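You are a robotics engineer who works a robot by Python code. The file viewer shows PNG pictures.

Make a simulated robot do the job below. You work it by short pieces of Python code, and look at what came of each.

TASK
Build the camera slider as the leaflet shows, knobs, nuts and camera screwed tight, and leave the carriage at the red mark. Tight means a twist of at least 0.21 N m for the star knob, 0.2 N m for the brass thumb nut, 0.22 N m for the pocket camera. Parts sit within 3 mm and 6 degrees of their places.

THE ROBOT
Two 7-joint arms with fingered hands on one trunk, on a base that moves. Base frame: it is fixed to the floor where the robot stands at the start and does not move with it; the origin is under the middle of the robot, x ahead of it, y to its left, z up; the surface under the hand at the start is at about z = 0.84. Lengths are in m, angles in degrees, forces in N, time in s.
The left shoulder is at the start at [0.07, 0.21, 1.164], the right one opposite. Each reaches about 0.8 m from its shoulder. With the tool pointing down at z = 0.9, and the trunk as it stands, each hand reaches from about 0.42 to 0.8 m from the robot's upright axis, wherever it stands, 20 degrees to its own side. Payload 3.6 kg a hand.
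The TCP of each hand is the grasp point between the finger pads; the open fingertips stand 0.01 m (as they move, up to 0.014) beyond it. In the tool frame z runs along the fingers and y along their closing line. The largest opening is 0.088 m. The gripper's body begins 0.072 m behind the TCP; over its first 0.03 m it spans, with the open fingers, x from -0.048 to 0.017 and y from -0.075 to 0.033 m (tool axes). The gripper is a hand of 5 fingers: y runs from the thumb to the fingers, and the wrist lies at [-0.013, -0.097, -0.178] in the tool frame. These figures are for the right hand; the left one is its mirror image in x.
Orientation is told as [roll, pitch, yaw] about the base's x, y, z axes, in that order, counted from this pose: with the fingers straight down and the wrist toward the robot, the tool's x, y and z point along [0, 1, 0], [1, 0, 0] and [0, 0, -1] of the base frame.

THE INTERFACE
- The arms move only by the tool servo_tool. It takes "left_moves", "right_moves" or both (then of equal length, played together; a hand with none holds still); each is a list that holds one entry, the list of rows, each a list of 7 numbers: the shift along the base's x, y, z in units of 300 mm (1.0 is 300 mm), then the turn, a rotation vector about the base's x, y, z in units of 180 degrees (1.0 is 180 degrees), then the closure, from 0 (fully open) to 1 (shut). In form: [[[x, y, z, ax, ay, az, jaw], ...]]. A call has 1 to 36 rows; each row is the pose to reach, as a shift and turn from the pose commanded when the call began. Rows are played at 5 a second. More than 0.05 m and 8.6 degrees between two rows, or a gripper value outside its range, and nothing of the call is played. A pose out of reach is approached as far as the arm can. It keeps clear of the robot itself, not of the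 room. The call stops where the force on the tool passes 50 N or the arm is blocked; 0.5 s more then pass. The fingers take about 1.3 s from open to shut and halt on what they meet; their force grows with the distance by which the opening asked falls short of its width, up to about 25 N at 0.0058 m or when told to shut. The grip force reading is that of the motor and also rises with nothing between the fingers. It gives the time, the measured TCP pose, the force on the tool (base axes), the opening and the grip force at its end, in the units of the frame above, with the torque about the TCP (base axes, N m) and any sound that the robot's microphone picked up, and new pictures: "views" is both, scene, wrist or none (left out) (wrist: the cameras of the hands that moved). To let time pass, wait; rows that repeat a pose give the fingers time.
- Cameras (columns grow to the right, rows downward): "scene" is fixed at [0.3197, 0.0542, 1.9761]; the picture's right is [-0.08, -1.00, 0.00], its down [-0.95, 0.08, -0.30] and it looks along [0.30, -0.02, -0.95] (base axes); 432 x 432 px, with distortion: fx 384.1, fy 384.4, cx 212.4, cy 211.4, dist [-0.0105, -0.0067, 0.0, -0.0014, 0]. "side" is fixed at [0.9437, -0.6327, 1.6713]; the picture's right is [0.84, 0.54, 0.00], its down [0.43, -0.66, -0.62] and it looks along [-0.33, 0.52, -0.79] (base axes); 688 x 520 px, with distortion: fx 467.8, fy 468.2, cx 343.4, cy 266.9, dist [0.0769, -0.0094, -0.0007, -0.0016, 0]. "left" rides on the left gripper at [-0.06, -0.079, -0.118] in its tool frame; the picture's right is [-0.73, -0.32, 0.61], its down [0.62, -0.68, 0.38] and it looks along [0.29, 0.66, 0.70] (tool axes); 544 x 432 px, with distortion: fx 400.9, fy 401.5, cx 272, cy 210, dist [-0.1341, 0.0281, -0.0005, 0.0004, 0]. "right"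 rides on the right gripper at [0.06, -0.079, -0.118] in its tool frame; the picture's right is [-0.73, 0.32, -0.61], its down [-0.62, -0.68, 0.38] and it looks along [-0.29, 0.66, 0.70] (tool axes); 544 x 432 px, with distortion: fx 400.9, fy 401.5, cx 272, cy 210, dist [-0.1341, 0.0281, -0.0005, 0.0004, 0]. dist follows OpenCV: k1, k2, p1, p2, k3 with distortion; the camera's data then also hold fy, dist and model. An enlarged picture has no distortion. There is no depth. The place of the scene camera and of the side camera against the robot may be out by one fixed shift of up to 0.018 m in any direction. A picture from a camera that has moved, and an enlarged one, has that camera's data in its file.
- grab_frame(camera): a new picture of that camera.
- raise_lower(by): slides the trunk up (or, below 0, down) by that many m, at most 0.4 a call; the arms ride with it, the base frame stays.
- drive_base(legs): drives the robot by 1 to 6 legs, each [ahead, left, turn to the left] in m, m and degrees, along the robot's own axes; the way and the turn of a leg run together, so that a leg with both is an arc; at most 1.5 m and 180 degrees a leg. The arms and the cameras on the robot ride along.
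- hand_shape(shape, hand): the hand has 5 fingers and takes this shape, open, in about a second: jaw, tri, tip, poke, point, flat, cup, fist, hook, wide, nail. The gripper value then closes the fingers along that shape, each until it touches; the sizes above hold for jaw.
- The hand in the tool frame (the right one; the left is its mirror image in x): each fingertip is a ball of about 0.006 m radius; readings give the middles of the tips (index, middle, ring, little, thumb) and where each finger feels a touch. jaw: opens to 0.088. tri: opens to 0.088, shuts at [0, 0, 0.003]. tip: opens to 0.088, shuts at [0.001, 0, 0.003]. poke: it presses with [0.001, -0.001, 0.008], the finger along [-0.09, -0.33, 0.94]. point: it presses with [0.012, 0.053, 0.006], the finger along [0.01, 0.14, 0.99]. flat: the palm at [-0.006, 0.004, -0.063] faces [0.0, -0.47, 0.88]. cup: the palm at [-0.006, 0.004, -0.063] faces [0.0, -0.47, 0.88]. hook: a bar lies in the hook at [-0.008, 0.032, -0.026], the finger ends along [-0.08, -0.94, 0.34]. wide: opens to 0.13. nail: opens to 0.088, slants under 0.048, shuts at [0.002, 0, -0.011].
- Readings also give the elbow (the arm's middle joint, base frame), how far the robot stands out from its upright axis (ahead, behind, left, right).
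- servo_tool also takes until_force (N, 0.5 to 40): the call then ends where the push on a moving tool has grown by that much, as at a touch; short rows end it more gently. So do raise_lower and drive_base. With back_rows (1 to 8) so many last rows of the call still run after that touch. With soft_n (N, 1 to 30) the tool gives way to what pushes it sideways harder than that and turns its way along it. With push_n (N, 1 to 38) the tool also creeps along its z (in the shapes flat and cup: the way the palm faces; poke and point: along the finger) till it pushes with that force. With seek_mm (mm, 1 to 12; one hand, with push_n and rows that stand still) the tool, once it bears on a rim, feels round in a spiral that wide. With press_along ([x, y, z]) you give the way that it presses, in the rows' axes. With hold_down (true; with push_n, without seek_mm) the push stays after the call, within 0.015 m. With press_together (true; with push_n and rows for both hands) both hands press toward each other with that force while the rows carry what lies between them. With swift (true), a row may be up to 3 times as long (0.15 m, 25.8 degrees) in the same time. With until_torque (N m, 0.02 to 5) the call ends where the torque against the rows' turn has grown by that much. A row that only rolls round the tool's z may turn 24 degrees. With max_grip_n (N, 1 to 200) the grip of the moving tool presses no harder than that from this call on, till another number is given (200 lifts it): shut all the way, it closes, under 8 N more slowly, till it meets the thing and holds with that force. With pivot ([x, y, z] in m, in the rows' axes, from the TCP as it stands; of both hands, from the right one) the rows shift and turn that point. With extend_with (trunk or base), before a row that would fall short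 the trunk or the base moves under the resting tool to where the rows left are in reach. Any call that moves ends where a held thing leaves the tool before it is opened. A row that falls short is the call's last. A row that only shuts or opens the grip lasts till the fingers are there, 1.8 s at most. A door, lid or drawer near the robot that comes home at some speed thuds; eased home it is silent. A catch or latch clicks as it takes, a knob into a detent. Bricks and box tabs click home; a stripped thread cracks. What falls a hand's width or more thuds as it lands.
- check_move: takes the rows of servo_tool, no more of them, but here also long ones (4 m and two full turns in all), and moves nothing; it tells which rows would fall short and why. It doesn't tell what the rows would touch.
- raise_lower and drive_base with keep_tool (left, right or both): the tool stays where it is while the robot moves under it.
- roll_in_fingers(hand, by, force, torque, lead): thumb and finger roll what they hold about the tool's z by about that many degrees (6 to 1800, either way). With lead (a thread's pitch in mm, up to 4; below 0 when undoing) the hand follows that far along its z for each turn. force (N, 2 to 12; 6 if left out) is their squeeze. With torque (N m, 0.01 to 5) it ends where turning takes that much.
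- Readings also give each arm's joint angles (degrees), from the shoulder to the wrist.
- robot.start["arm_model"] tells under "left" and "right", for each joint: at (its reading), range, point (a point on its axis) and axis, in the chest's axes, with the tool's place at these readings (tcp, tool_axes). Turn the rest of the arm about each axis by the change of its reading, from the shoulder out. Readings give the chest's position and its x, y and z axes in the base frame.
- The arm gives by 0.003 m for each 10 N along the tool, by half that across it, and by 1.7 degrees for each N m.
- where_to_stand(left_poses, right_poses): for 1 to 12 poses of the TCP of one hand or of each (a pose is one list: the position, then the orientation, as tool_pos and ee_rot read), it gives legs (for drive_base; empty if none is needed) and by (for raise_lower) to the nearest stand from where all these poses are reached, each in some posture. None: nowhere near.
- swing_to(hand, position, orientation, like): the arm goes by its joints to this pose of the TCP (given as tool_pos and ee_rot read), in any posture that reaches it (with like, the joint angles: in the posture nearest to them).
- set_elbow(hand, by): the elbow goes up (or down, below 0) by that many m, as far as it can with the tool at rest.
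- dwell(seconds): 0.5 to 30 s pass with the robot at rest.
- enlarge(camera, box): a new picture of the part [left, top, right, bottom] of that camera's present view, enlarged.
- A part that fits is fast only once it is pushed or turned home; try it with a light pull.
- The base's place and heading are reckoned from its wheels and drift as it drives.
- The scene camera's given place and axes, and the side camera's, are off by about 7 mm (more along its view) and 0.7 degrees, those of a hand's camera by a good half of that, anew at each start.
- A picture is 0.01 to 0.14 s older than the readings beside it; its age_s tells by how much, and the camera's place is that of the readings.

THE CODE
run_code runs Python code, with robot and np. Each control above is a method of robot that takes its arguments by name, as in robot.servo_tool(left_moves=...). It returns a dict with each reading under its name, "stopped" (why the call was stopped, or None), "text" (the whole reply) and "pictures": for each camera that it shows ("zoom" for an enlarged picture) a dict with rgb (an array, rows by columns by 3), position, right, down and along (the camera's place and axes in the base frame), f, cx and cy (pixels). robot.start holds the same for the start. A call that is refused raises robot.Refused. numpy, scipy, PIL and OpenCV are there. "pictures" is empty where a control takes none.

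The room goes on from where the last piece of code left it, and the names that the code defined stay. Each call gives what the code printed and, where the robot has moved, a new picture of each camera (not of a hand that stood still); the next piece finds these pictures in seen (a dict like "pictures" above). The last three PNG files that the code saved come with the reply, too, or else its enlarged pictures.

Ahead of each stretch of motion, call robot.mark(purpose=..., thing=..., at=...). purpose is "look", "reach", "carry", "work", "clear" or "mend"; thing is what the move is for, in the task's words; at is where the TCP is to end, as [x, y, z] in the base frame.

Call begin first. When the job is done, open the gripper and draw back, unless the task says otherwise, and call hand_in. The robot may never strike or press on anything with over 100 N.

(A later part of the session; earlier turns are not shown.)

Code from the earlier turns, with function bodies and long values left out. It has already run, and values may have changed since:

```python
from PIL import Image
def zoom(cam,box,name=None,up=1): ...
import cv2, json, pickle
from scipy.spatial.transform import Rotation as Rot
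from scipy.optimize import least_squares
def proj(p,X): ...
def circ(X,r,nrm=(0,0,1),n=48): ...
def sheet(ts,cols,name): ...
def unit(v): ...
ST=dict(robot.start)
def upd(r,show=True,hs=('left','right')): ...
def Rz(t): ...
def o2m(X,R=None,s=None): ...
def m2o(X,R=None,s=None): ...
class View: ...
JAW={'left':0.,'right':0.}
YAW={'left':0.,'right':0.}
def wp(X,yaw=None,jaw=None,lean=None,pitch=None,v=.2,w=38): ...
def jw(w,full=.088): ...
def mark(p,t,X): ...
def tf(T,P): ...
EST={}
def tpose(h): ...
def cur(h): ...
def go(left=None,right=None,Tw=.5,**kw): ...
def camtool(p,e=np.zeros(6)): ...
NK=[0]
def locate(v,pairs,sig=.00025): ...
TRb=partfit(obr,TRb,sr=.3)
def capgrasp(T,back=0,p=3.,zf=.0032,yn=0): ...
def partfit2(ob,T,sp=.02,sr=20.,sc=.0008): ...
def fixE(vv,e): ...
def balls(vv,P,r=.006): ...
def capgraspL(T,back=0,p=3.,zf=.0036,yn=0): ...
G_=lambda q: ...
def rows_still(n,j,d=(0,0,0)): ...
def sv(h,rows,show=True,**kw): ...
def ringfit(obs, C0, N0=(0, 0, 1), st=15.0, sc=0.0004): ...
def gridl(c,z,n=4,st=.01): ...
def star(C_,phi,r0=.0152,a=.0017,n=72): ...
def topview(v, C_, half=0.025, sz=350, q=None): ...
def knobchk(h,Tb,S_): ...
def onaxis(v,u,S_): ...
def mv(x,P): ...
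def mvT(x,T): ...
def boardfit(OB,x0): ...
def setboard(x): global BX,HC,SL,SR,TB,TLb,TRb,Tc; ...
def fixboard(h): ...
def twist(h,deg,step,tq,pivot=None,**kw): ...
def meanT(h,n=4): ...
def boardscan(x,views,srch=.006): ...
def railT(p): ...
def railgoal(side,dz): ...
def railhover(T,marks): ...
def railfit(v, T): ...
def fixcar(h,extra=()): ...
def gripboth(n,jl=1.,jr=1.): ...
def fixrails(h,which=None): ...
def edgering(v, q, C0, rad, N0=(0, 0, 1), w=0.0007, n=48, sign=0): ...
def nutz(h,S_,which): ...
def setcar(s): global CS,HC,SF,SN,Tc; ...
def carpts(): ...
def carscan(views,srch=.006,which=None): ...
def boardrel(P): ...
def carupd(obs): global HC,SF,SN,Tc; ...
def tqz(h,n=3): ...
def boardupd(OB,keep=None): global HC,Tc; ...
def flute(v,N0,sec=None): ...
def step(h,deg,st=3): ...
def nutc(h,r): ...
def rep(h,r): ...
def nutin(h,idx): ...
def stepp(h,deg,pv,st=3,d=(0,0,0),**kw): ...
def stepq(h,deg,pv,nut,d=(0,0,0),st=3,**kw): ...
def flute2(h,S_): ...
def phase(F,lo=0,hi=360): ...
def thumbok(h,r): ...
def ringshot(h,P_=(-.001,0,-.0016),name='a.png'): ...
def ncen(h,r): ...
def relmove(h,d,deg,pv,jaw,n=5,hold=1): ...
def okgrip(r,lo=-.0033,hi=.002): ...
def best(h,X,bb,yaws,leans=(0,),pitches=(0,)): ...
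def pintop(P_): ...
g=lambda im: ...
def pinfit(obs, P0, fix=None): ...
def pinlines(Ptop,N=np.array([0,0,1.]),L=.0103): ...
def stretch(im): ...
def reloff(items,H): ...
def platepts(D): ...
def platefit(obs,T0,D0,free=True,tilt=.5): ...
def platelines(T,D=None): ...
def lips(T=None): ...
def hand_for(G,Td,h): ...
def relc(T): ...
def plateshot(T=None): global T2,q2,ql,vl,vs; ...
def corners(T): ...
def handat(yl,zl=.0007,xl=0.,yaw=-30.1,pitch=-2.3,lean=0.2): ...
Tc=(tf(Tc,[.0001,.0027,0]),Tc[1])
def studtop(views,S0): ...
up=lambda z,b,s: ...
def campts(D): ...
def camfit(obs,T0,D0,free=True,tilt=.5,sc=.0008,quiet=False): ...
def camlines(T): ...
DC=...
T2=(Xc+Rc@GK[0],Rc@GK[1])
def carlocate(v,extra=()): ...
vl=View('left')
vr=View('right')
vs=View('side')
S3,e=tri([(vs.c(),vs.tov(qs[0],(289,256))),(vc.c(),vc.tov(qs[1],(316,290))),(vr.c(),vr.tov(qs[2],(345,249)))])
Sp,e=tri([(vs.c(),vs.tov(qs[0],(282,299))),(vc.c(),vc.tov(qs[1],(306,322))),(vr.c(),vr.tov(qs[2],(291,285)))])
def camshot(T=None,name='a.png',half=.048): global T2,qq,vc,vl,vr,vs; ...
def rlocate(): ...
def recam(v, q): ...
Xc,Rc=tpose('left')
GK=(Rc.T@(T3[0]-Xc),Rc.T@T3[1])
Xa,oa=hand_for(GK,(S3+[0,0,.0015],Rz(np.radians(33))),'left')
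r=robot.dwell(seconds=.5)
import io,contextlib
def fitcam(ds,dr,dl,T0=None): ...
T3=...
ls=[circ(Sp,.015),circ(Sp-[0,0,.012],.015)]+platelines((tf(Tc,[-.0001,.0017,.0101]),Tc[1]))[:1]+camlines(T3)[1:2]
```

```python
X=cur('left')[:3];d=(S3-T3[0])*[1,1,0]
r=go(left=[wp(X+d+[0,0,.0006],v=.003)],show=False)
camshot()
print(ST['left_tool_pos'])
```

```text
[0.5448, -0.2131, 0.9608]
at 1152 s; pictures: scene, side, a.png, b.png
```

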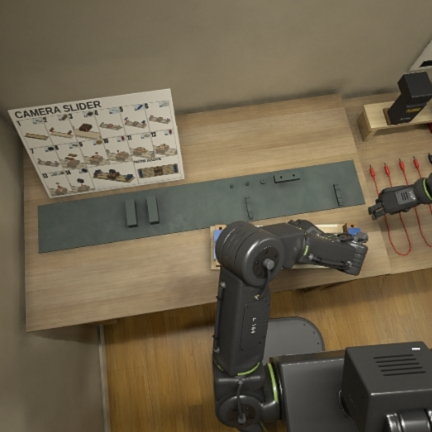

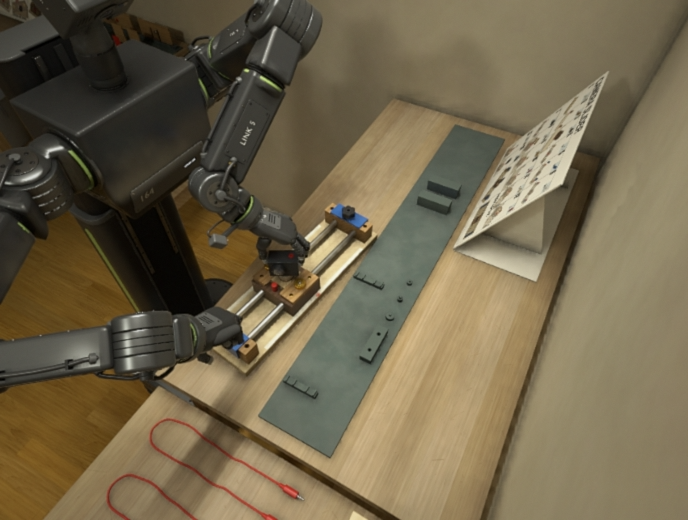

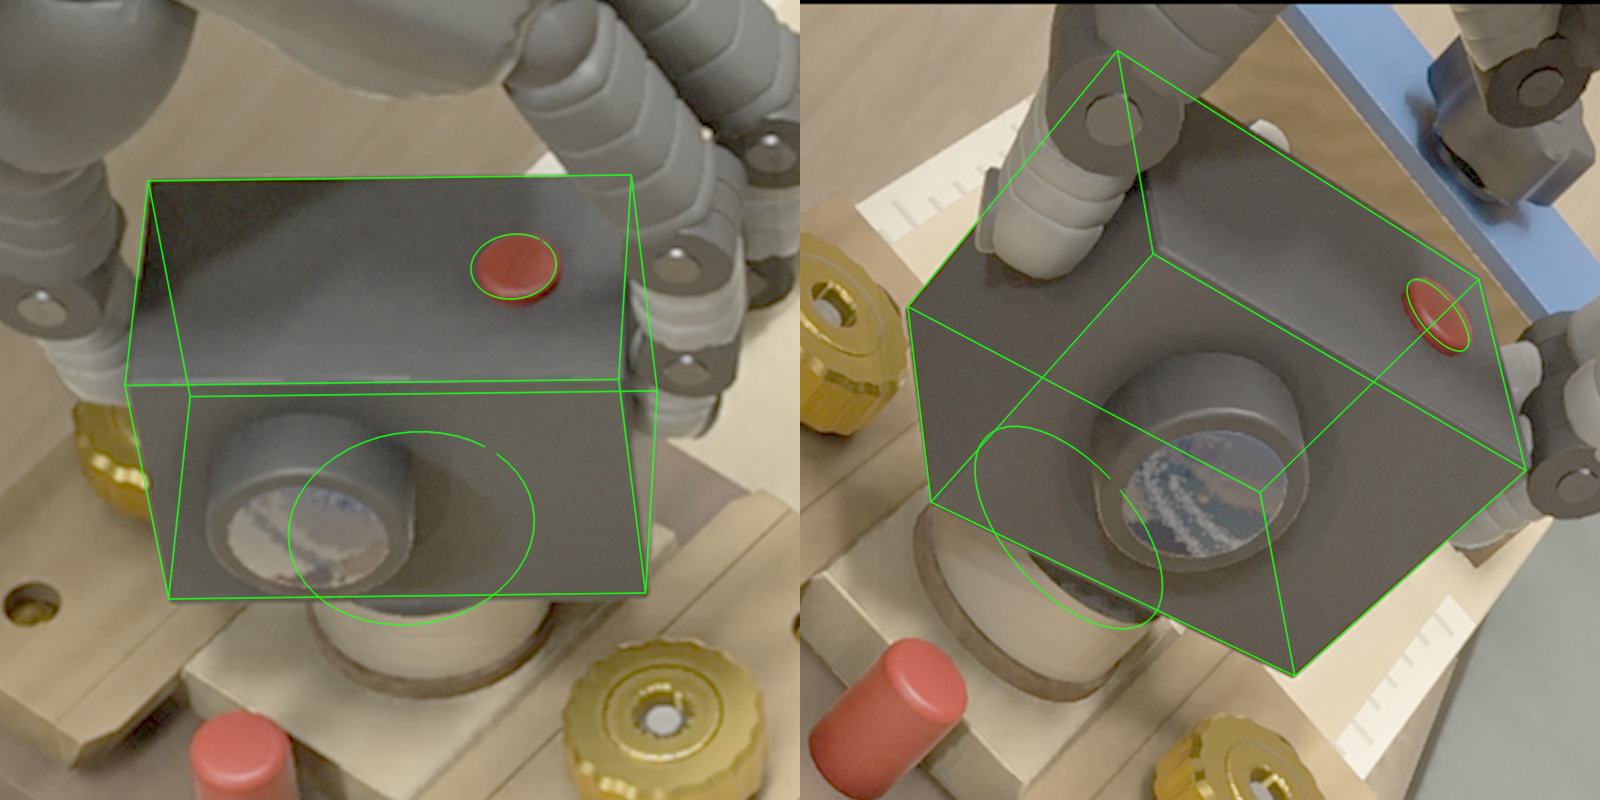

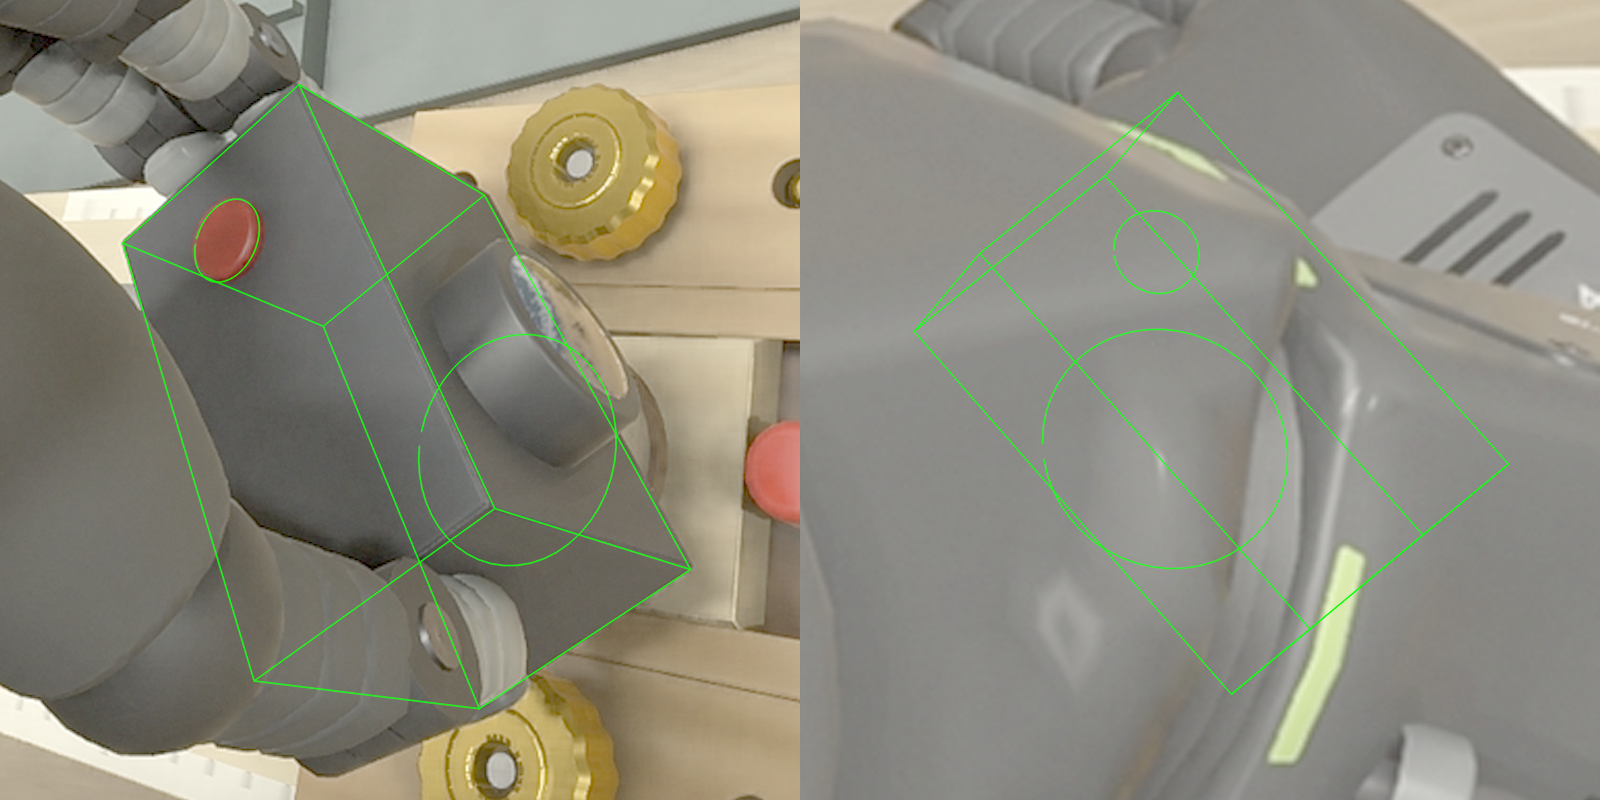

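```python
from scipy.ndimage import map_coordinates,gaussian_filter
EDG=[('tFL','tFR','t','F'),('tFR','tNR','t','R'),('tNR','tNL','t','N'),('tNL','tFL','t','L'),('bFL','bFR','b','F'),('bFR','bNR','b','R'),('bNR','bNL','b','N'),('bNL','bFL','b','L'),('tFL','bFL','F','L'),('tFR','bFR','F','R'),('tNL','bNL','N','L'),('tNR','bNR','N','R')]
FN=dict(t=(0,0,1),b=(0,0,-1),F=(1,0,0),N=(-1,0,0),L=(0,1,0),R=(0,-1,0))
def autocam(items,T0,srch=(.0025,.0012,.0007),free=False,tilt=3,draw=True,sc=.0005):
    global DC
    T=T0;D=np.array(DC);sh=np.zeros((len(items),3))
    ims=[gaussian_filter(np.log(q['clean'].astype(float).mean(2)+8),1.5) for v,q in items]
    btn=[]
    for v,q in items:
        im=q['clean'].astype(float);m=((im[...,0]>1.9*im[...,1])&(im[...,0]>45)).astype(np.uint8);n,lab,st,ce=cv2.connectedComponentsWithStats(m)
        pb=tf(T0,[D[3],0,D[2]+.0012]);u=proj(q,pb);px=q['f']/np.dot(pb-q['position'],q['along']);cosv=abs(unit(pb-q['position'])[2]);A=np.pi*(.005*px)**2*cosv+2*.005*.002*px*px*np.sqrt(1-cosv**2)
        c=[ce[i] for i in range(1,n) if np.linalg.norm(ce[i]-u)<.005*px and .88<st[i,4]/A<1.3];btn.append(c[0] if c else None)
    for s_ in srch:
        P_=campts(D);M=[]
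        for k,((v,q),im) in enumerate(zip(items,ims)):
            o=np.array(q['position'])+sh[k];cen=proj(q,tf(T,[0,0,D[2]/2])-sh[k])
            for a,b,f1,f2 in EDG:
                A_,B_=tf(T,P_[a]),tf(T,P_[b]);mid=(A_+B_)/2;vis=[(T[1]@FN[f])@(o-mid)>0 for f in(f1,f2)]
                if vis[0]==vis[1]: continue
                ua,ub=proj(q,A_-sh[k]),proj(q,B_-sh[k]);nn=np.array([ub[1]-ua[1],ua[0]-ub[0]]);nn/=np.linalg.norm(nn)
                if nn@((ua+ub)/2-cen)<0: nn=-nn
                px=q['f']/np.dot(mid-o,q['along']);ss=np.arange(-s_*px,s_*px,.5)
                for t in np.linspace(.06,.94,14):
                    u=proj(q,A_+(B_-A_)*t-sh[k]);pp=u+ss[:,None]*nn
                    if pp.min()<4 or pp.max()>im.shape[0]-5: continue
                    pr=map_coordinates(im,[pp[:,1],pp[:,0]],order=1);gr=np.gradient(pr);i=int(gr.argmax())
                    ins=map_coordinates(im,[[pp[i,1]-nn[1]*.0008*px],[pp[i,0]-nn[0]*.0008*px]],order=1)[0];out=map_coordinates(im,[[pp[i,1]+nn[1]*.0008*px],[pp[i,0]+nn[0]*.0008*px]],order=1)[0]
                    if 1<i<len(ss)-2 and out-ins>.45 and np.exp(ins)-8<62 and np.exp(ins)-8>3:
                        # half-way point in linear brightness
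                        lin=np.exp(pr);h=(np.exp(ins)+np.exp(out))/2;j=np.where((lin[:-1]<h)&(lin[1:]>=h))[0]
                        if len(j)==0: continue
                        j=j[np.abs(j-i).argmin()];M.append((k,a,b,t,nn,pp[j]+(pp[j+1]-pp[j])*(h-lin[j])/(lin[j+1]-lin[j]),px))
        def mk(x): return (T[0]+x[:3],Rot.from_rotvec(x[3:6]).as_matrix()@T[1]),D+np.r_[x[6:9],0]
        ks=np.array([m[0] for m in M]);NN=np.array([m[4] for m in M]);UU=np.array([m[5] for m in M]);PX=np.array([m[6] for m in M])
        sg0=np.array([[np.array(campts([1,1,1,0])[m[1]])*(1-m[3])+np.array(campts([1,1,1,0])[m[2]])*m[3]] for m in M])[:,0]
        def res(x):
            Tn,Dn=mk(x);W=Tn[0]+(sg0*Dn[:3])@Tn[1].T;out=np.zeros(len(M));ex=[]
            for k,(v,q) in enumerate(items):
                i=ks==k;s3=x[9+3*k:12+3*k]
                if i.any(): out[i]=((np.atleast_2d(proj(q,W[i]-s3))-UU[i])*NN[i]).sum(1)/PX[i]*1e3
                if btn[k] is not None:
                    pb=tf(Tn,[Dn[3],0,Dn[2]+.0009]);ex+=list((proj(q,pb-s3)-btn[k])/q['f']*np.dot(pb-q['position'],q['along'])*1e3)
            return out,np.array(ex)
        def full(x):
            a,b=res(x);Tn,_=mk(x);r_=np.sign(a)*np.sqrt(np.log1p((a/.2)**2))
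            return np.r_[r_,b/.3,Tn[1][:2,2]/np.radians(tilt),x[6:9]/(.002 if free else 1e-6),np.concatenate([x[9+3*k:12+3*k]/(sc if v.cam=='left' else .00015) for k,(v,q) in enumerate(items)])]
        s=least_squares(full,np.r_[np.zeros(9),sh.ravel()],x_scale=1e-3);a,b=res(s.x);T,D=mk(s.x);sh=s.x[9:].reshape(-1,3)
    if free: DC=D;print('D',D*1e3)
    print('cam',T[0].round(4),'yaw %.1f'%np.degrees(np.arctan2(T[1][1,0],T[1][0,0])),'n',T[1][:2,2].round(3),'pts',[int(((ks==k)&(abs(a)<.3)).sum()) for k in range(len(items))],'of',len(M),'med %.2f'%np.median(abs(a)),'btn',b.round(1),'| -stud',((T[0]-S3)*1e3).round(2),'gap %.2f'%((T[0][2]-Sp[2])*1e3))
    if draw:
        ts=[]
        for k,(v,q) in enumerate(items):
            im=np.ascontiguousarray(g(q['clean']))
            for l in camlines(T): cv2.polylines(im,[np.round(proj(q,l-sh[k])*8).astype(np.int32)],False,(0,255,0),1,cv2.LINE_AA,3)
            for u,e in zip(UU[ks==k],a[ks==k]): cv2.circle(im,(int(u[0]),int(u[1])),3,(0,255,255) if abs(e)<.3 else (255,0,0),1)
            ts.append(cv2.resize(im,(600,600),interpolation=cv2.INTER_AREA))
        sheet(ts,3,'a.png')
    return T,sh
with contextlib.redirect_stdout(io.StringIO()): rlocate()
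T3,sh=autocam([(vs,qq[0]),(vr,recam(vr,qq[1])),(vl,qq[2])],T2,free=True);print(sh*1e3)
```

```text
D [28.7831 15.7305 41.7082 15.7877]
cam [ 0.5451 -0.2104  0.9279] yaw 33.5 n [-0.006  0.012] pts [32, 48, 8] of 92 med 0.03 btn [-0.   0.1] | -stud [-0.21  0.39  0.39] gap 5.67
[[-0.173   0.0409  0.1297]
 [ 0.179  -0.069  -0.1255]
 [-0.0668  0.3131 -0.0469]]
at 1152 s; pictures: a.png
```

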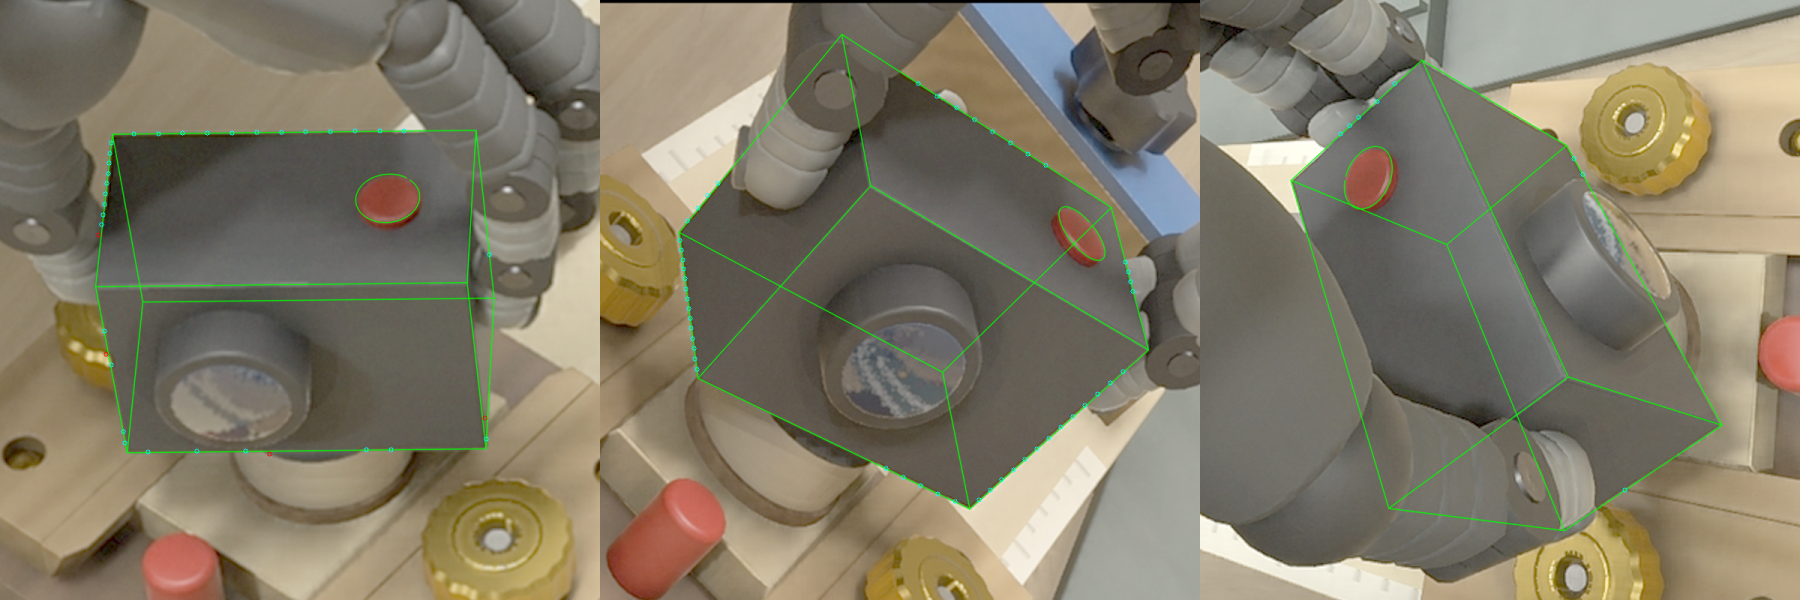

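```python
Xc,Rc=o2m(*camtool(vl.virt));Xc=Xc+sh[2];GK=(Rc.T@(T3[0]-Xc),Rc.T@T3[1]);print(GK[0]*1e3)
def camnow(T=None,**kw):
    global vl,vs,vr,T3,shK
    vl=View('left');vs=View('side');vr=View('right')
    with contextlib.redirect_stdout(io.StringIO()): rlocate()
    Xc,Rc=o2m(*camtool(vl.virt))
    if T is None: T=(Xc+Rc@GK[0],Rc@GK[1])
    items=[(v,v.look(tf(T,[0,0,.019]),.048,800)) for v in(vs,vr,vl)]
    T3,shK=autocam(items,T,**kw);NK[0]+=1
    EST['left']=(ST['t'],*m2o(Xc+shK[2],Rc))
    return T3
r=robot.servo_tool(left_moves=rows_still(5,1.),views='none',push_n=4);upd(r)
camnow()
```

```text
[-0.6372 -0.6074 32.5587]
t 1153.2 stopped: None
  left [0.5459, -0.213, 0.9609] [1.5, -0.7, 33.5] F [0.3, -1.7, 1.8] T [-0.01, 0.03, 0.01] w 0.0527 g 12.3 q [128.8, -1.8, -120.3, 115.2, 92.0, -78.4, 141.1]
  right [0.5848, -0.4343, 0.9891] [0.1, -0.3, 91.9] F [0.4, -0.5, -0.4] T [-0.03, 0.0, -0.01] w 0.0362 g 0.0 q [82.3, 65.9, -74.0, 103.5, 119.5, -77.8, -55.8]
   | left_mean force: [0.23, -1.59, 1.8]
   | left_touch: [[-0.0079, 0.0287, 0.003], [0.0065, 0.0284, 0.0039], -, -, [-0.001, -0.029, 0.0033]]
   | right_mean force: [0.06, 0.3, 0.32]
   | left joints allow a turn about the tool's z of: [90.0, -40.0]
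cam [ 0.5452 -0.2105  0.9276] yaw 33.6 n [-0.004  0.004] pts [30, 47, 5] of 85 med 0.02 btn [-0.   0.1 -0.1  0. ] | -stud [-0.16  0.25  0.05] gap 5.33
at 1153 s; pictures: scene, side, a.png
```

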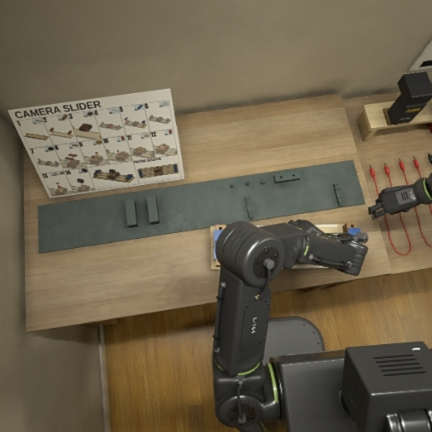

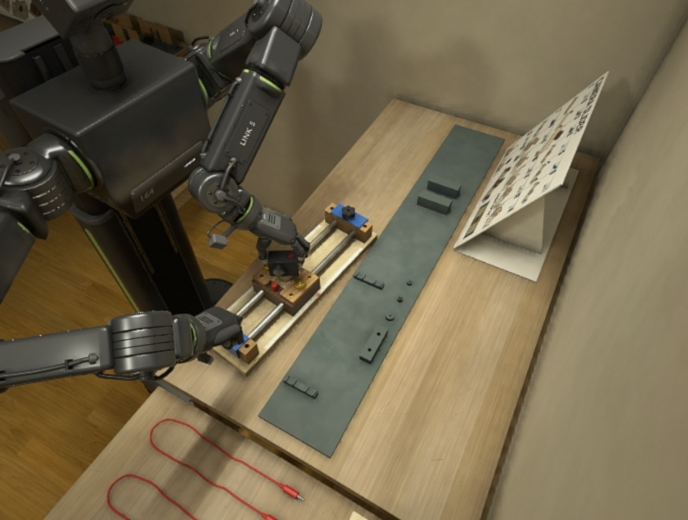

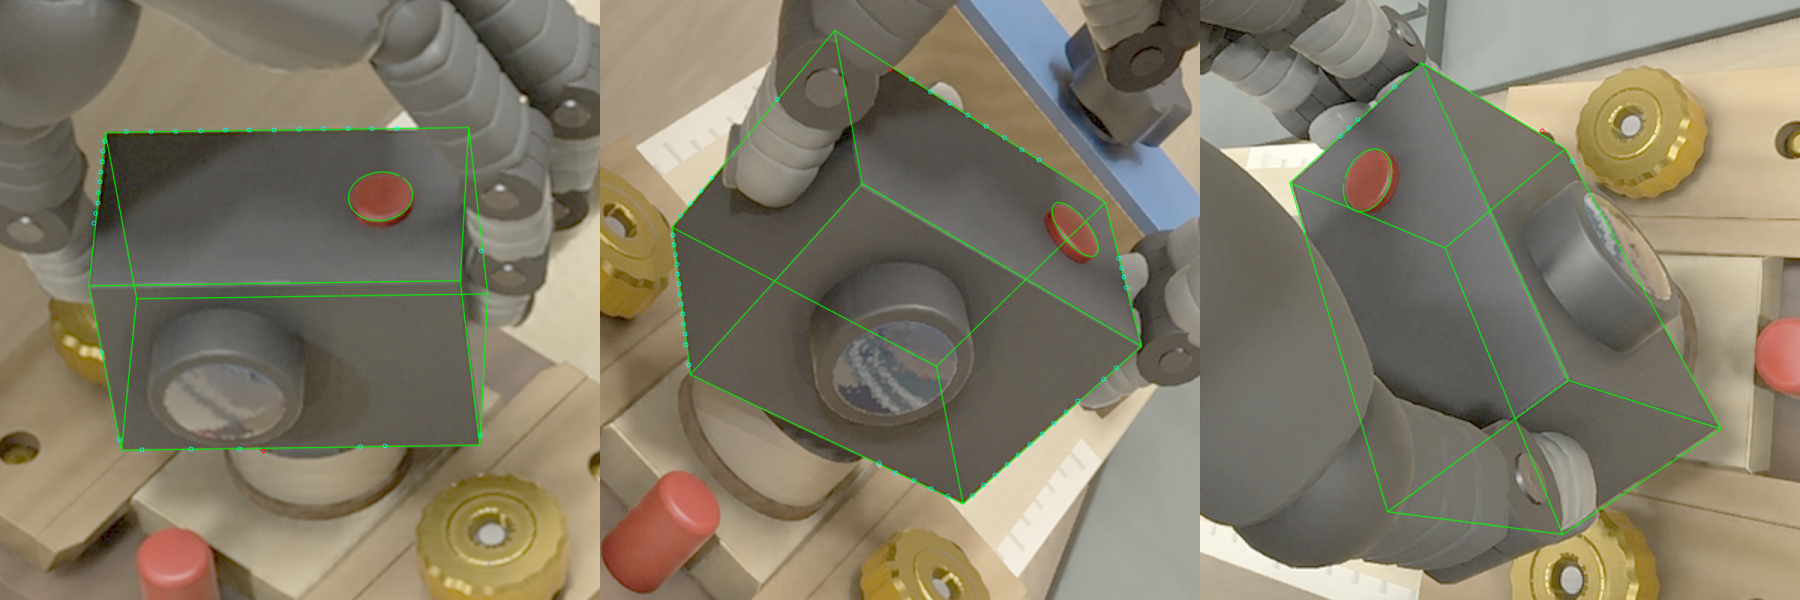

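```python
z=zoom('left',[75,75,175,155]);Image.fromarray(g(z['rgb'])).resize((1088,864),Image.LANCZOS).save('a.png')
z3=zoom('scene',[125,135,197,207]);Image.fromarray(g(z3['rgb'])).crop((160,175,240,255)).resize((960,960),Image.BICUBIC).save('b.png')
ls=[circ(Sp,.015),circ(Sp-[0,0,.012],.015)]+platelines((tf(Tc,[-.0001,.0017,.0101]),Tc[1]))[:1]
sheet([g(v.look(Sp-[0,0,.006],.032,800,lines=ls)['rgb']) for v in(vs,vr)],2,'c.png')
```

```text
at 1153 s; pictures: a.png, b.png, c.png
```

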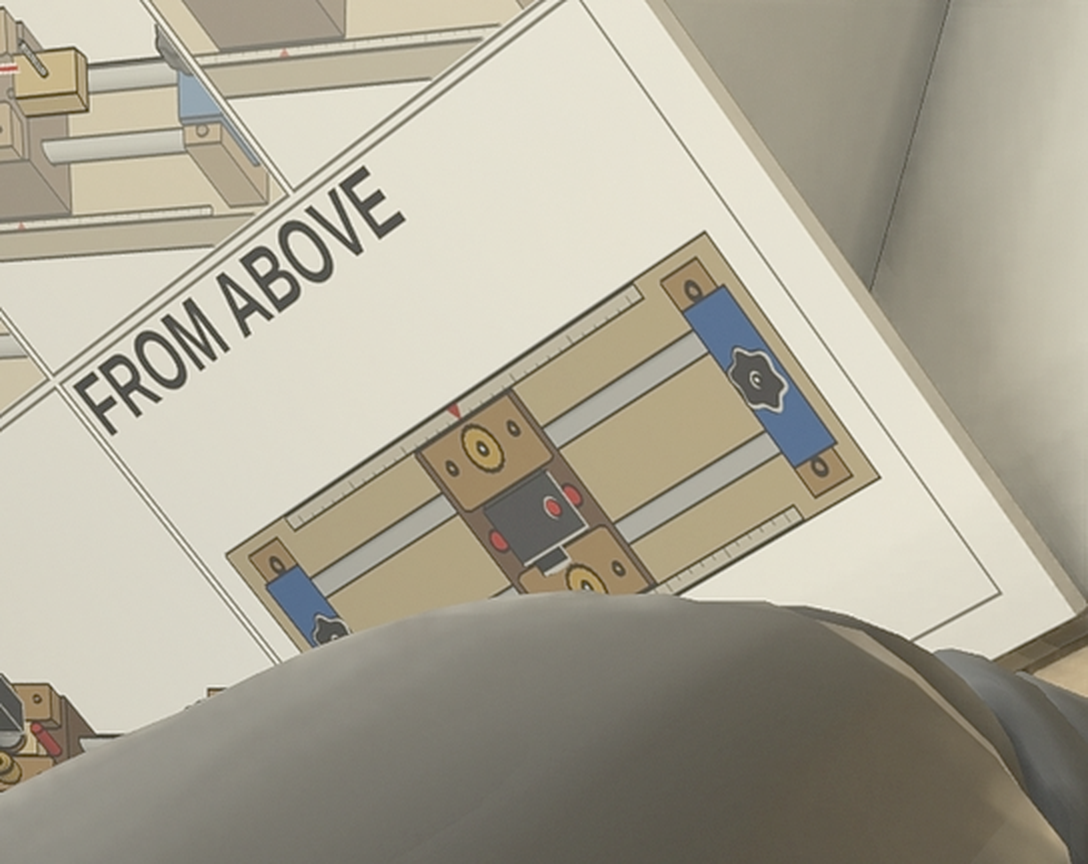

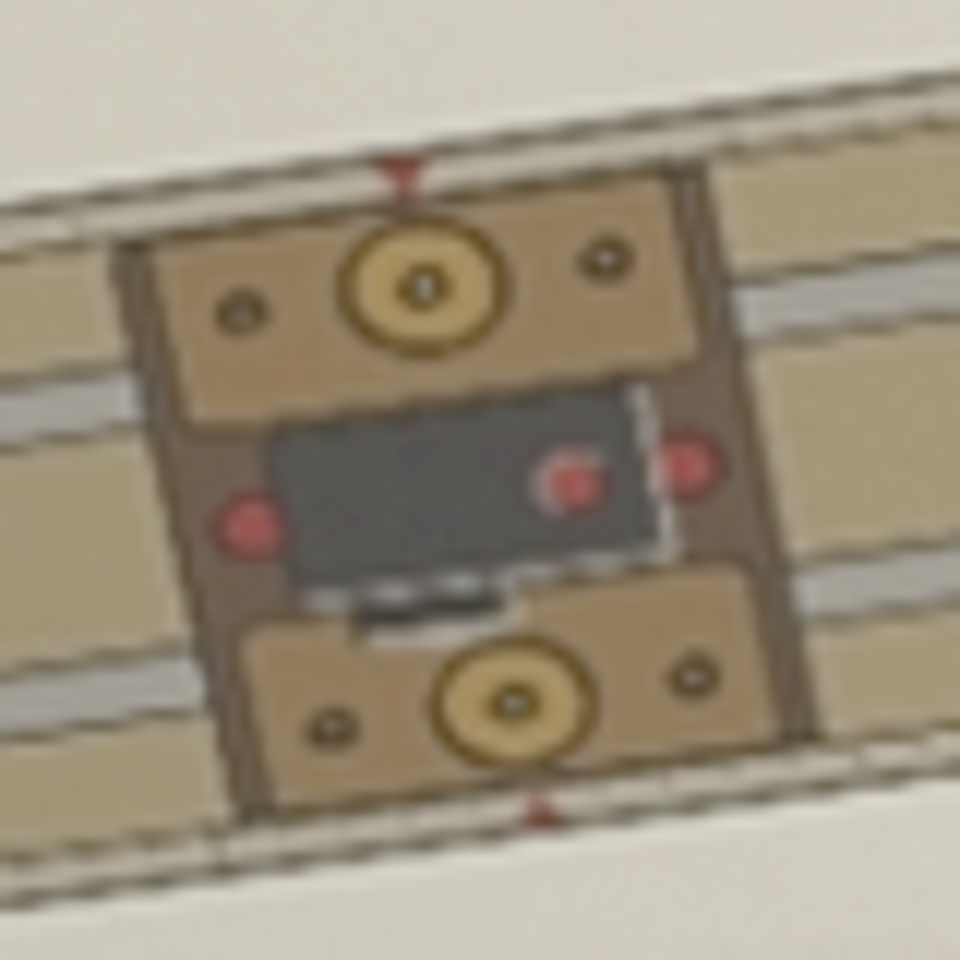

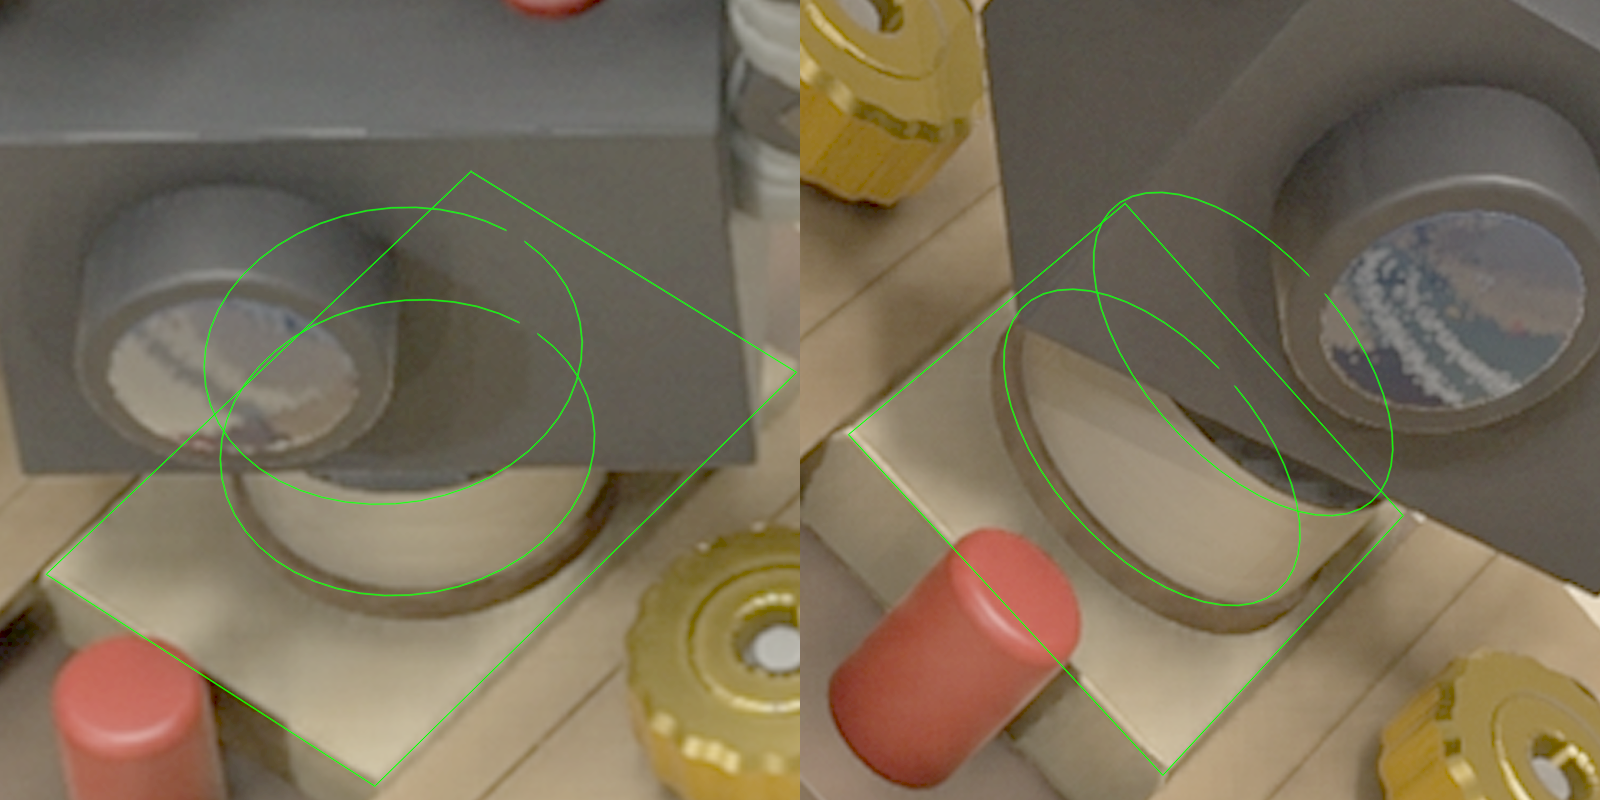

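```python
def turncam(deg,step=8.,hold=1,dz=0.,**kw):
    X,R=tpose('left');p=R@GK[0];n=int(np.ceil(abs(deg)/step))
    rows=[[0,0,dz*(i+1)/n/.3,0,0,-(i+1)*deg/n/180,JAW['left']] for i in range(n)];rows+=[rows[-1]]*hold
    y0=cur('left')[3]
    r=robot.servo_tool(left_moves=[rows],views='none',pivot=[float(a) for a in p],**kw);YAW['left']=y0-deg;upd(r,True,('left',));print('turned',round(y0-cur('left')[3],1));return r
mark('work','pocket camera',cur('left')[:3])
r=turncam(90,push_n=4)
camnow()
```

```text
t 1156.2 stopped: None
  left [0.545, -0.2125, 0.9605] [1.3, -0.4, -56.3] F [-1.1, -0.3, 1.8] T [0.02, 0.06, 0.01] w 0.0516 g 12.3 q [130.1, 22.4, -130.9, 126.2, 68.2, -24.9, 61.8]
   | left_touch: [[-0.0074, 0.0292, 0.0039], [0.0078, 0.0289, 0.0033], -, -, [0.0004, -0.0293, 0.0017]]
   | left joints allow a turn about the tool's z of: [0.0, -130.0]
turned 89.9
cam [ 0.5455 -0.2103  0.9269] yaw -56.5 n [0.006 0.001] pts [10, 42, 12] of 66 med 0.04 btn [] | -stud [ 0.17  0.5  -0.61] gap 4.68
at 1156 s; pictures: scene, left, side, a.png
```

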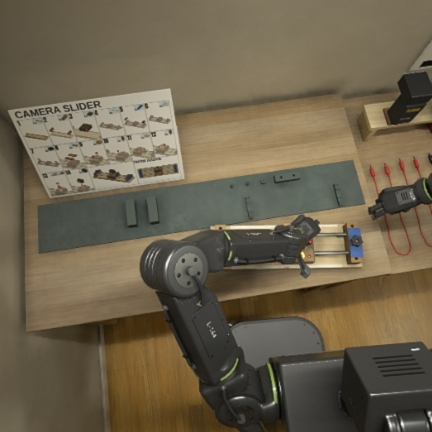

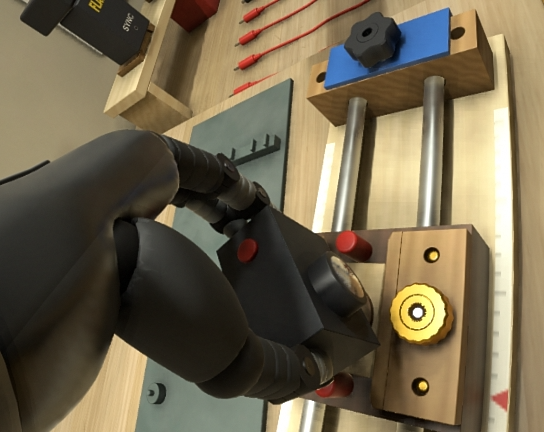

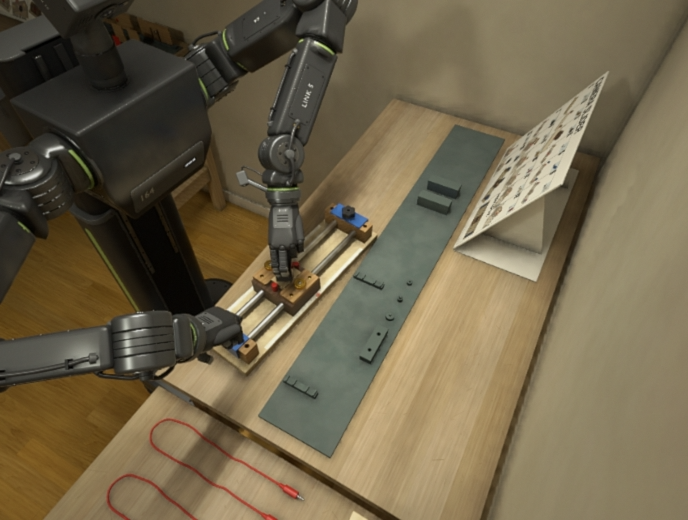

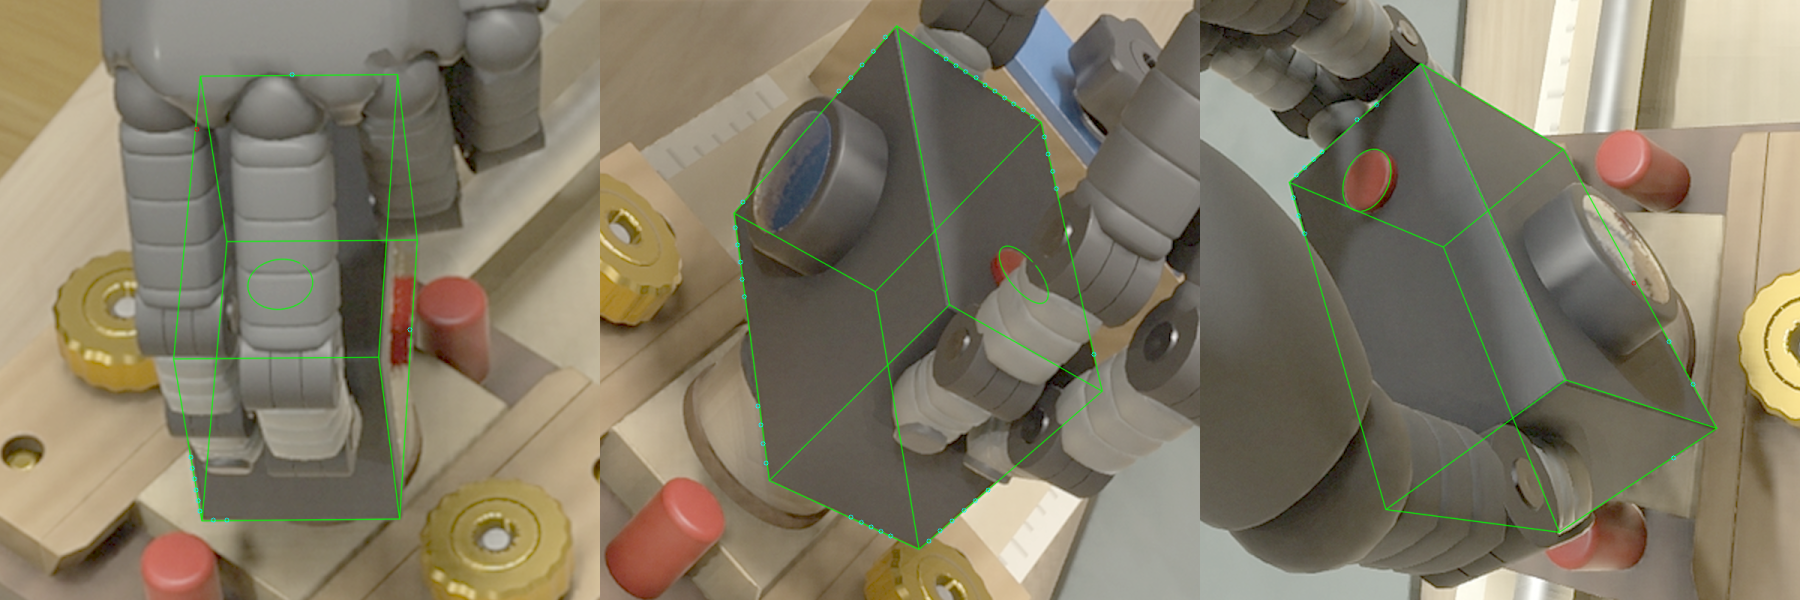

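```python
X=cur('left')[:3];print(ST['left_elbow'],ST['left_joint angles'])
rows=[[0,0,0,0,0,-(i+1)*7.5/180,1.] for i in range(12)]
print(robot.check_move(left_moves=[rows])['text'])
```

```text
[0.4408, 0.1063, 1.3063] [130.1, 22.4, -130.9, 126.2, 68.2, -24.9, 61.8]
every row is in reach
left fingertips at the last pose, as now bent (base frame): [[0.514, -0.226, 0.954], [0.522, -0.237, 0.955], [0.56, -0.227, 1.013], [0.566, -0.235, 1.018], [0.574, -0.196, 0.956]]
at 1156 s; pictures: scene, side
```

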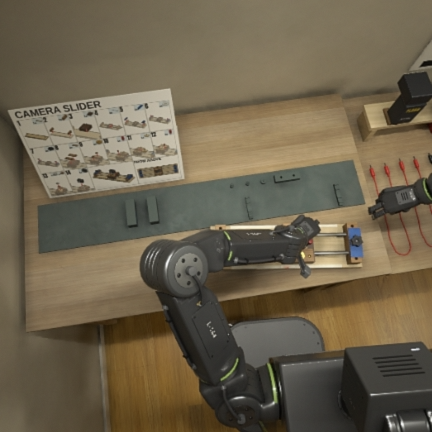

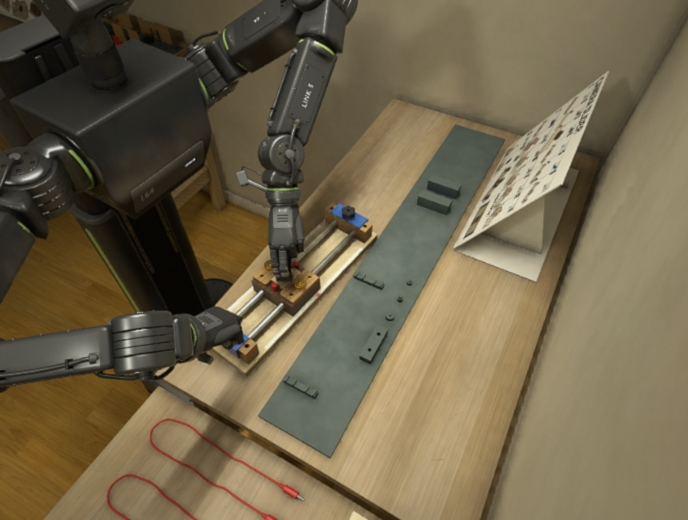

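```python
r=turncam(90,push_n=4)
camnow();print(ST['left_elbow'])
```

```text
t 1159.4 stopped: None
  left [0.5452, -0.2131, 0.96] [1.4, -0.5, -146.6] F [0.3, 1.1, 1.9] T [-0.01, 0.04, 0.03] w 0.0514 g 11.8 q [95.6, 21.6, -96.5, 91.2, 132.2, -77.5, -83.5]
   | left_touch: [[-0.0065, 0.0296, 0.0035], [0.0069, 0.0289, 0.0031], -, -, [0.0015, -0.0289, 0.0024]]
   | left joints allow a turn about the tool's z of: [30.0, -70.0]
turned 90.3
cam [ 0.5455 -0.2117  0.9268] yaw -147.1 n [-0.002 -0.002] pts [12, 28, 15] of 60 med 0.03 btn [0.1 0.2] | -stud [ 0.2  -0.94 -0.75] gap 4.54
[0.4985, 0.1002, 1.1578]
at 1159 s; pictures: scene, left, side, a.png
```

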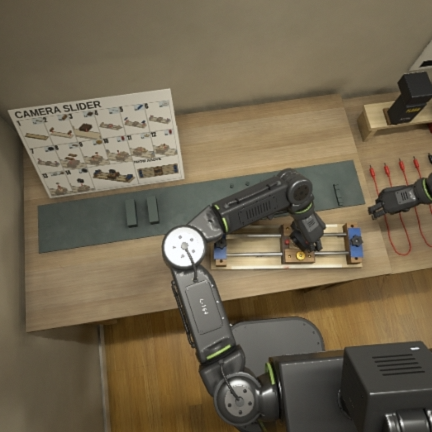

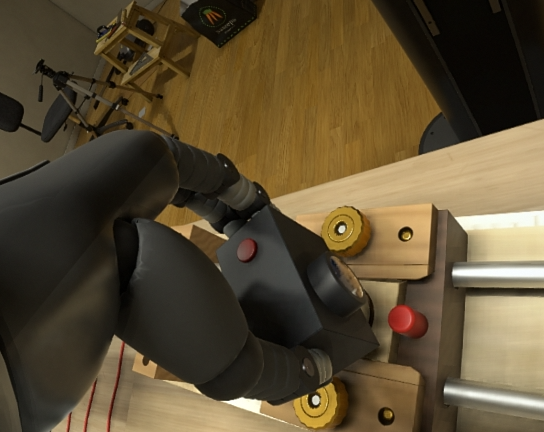

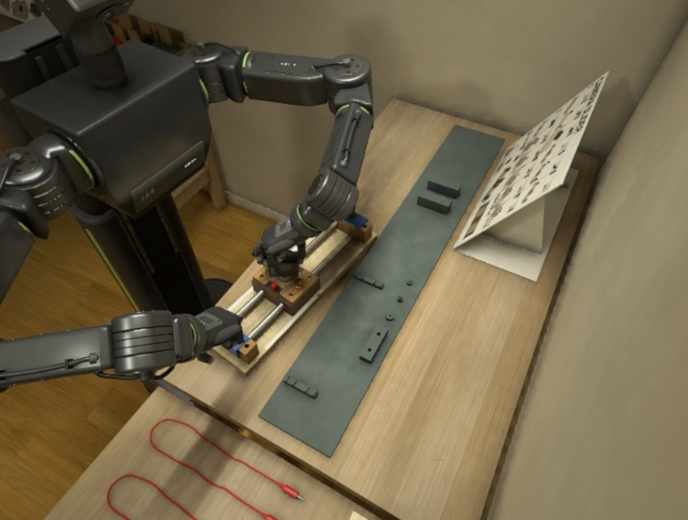

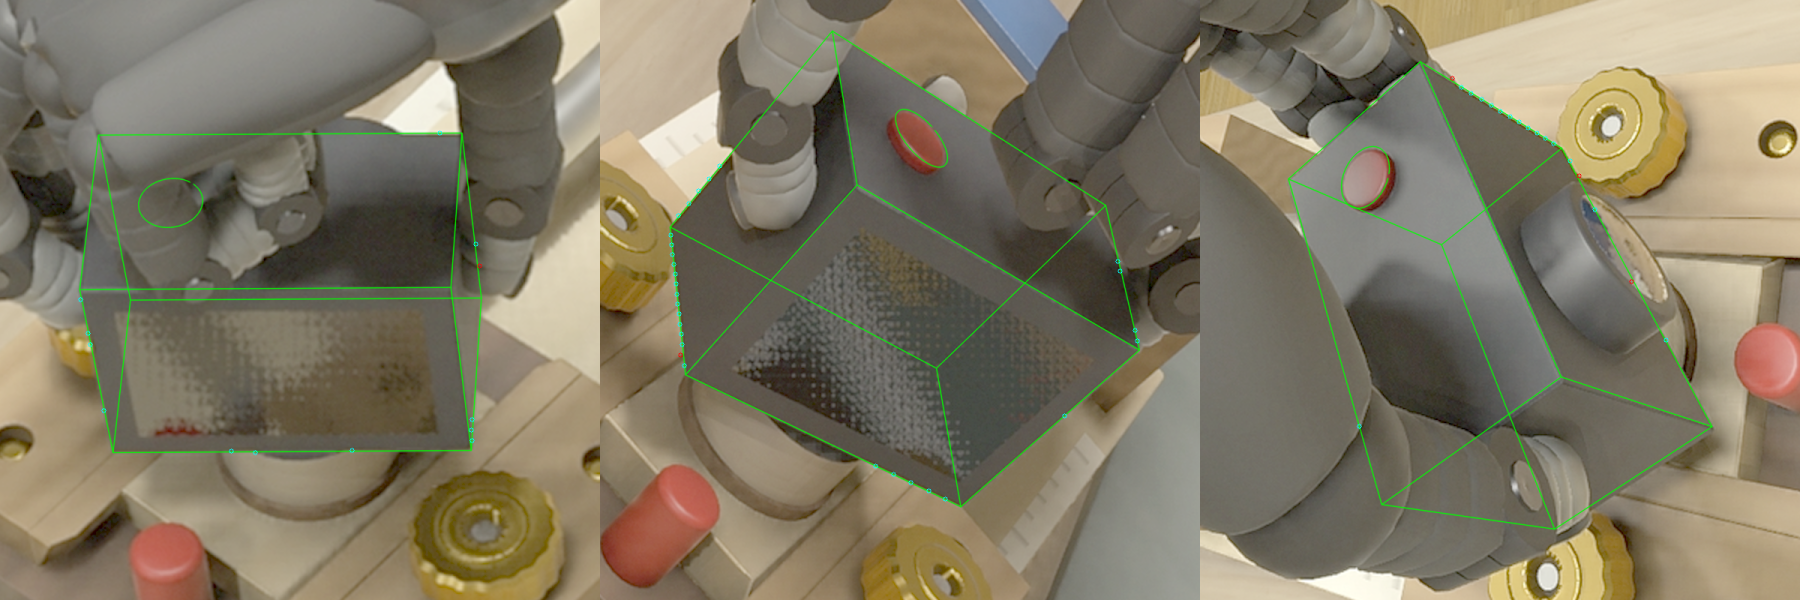

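```python
Tk=T3;JAW['left']=jw(.053)
X=cur('left')[:3]
r=go(left=[wp(X+[0,0,.0005],jaw=jw(.066),v=.01)])
camnow(Tk);print(np.array(ST['left_fingertips'])*1e3)
print(carscan((vs,),.003,which=(2,3,4,5)))
```

```text
t 1160.9 stopped: None
  left [0.5463, -0.2125, 0.9565] [1.3, -0.4, -146.6] F [-0.5, 0.1, -0.3] T [-0.05, 0.01, 0.0] w 0.0652 g 0.1 q [97.9, 21.3, -100.1, 91.2, 134.6, -75.5, -85.3]
   | left joints allow a turn about the tool's z of: [30.0, -70.0]
cam [ 0.5456 -0.2116  0.9267] yaw -147.0 n [-0.001 -0.001] pts [23, 24, 16] of 66 med 0.04 btn [0.1 0.2] | -stud [ 0.3  -0.87 -0.85] gap 4.43
[[ -8.5  38.3   4.3]
 [  7.2  38.8   2.7]
 [ 20.7  -6.7 -47.7]
 [ 30.1  -7.  -52.6]
 [  0.1 -40.4   1.8]]
[('side', 2, array([ 0.6, -0.4]), np.float32(2.5)), ('side', 3, array([-0.8, -0.2]), np.float32(3.0)), ('side', 4, array([-0.4,  0.4]), np.float32(2.8)), ('side', 5, array([-4.7,  0.8]), np.float32(1.2))]
at 1161 s; pictures: scene, left, side, a.png, c.png
```

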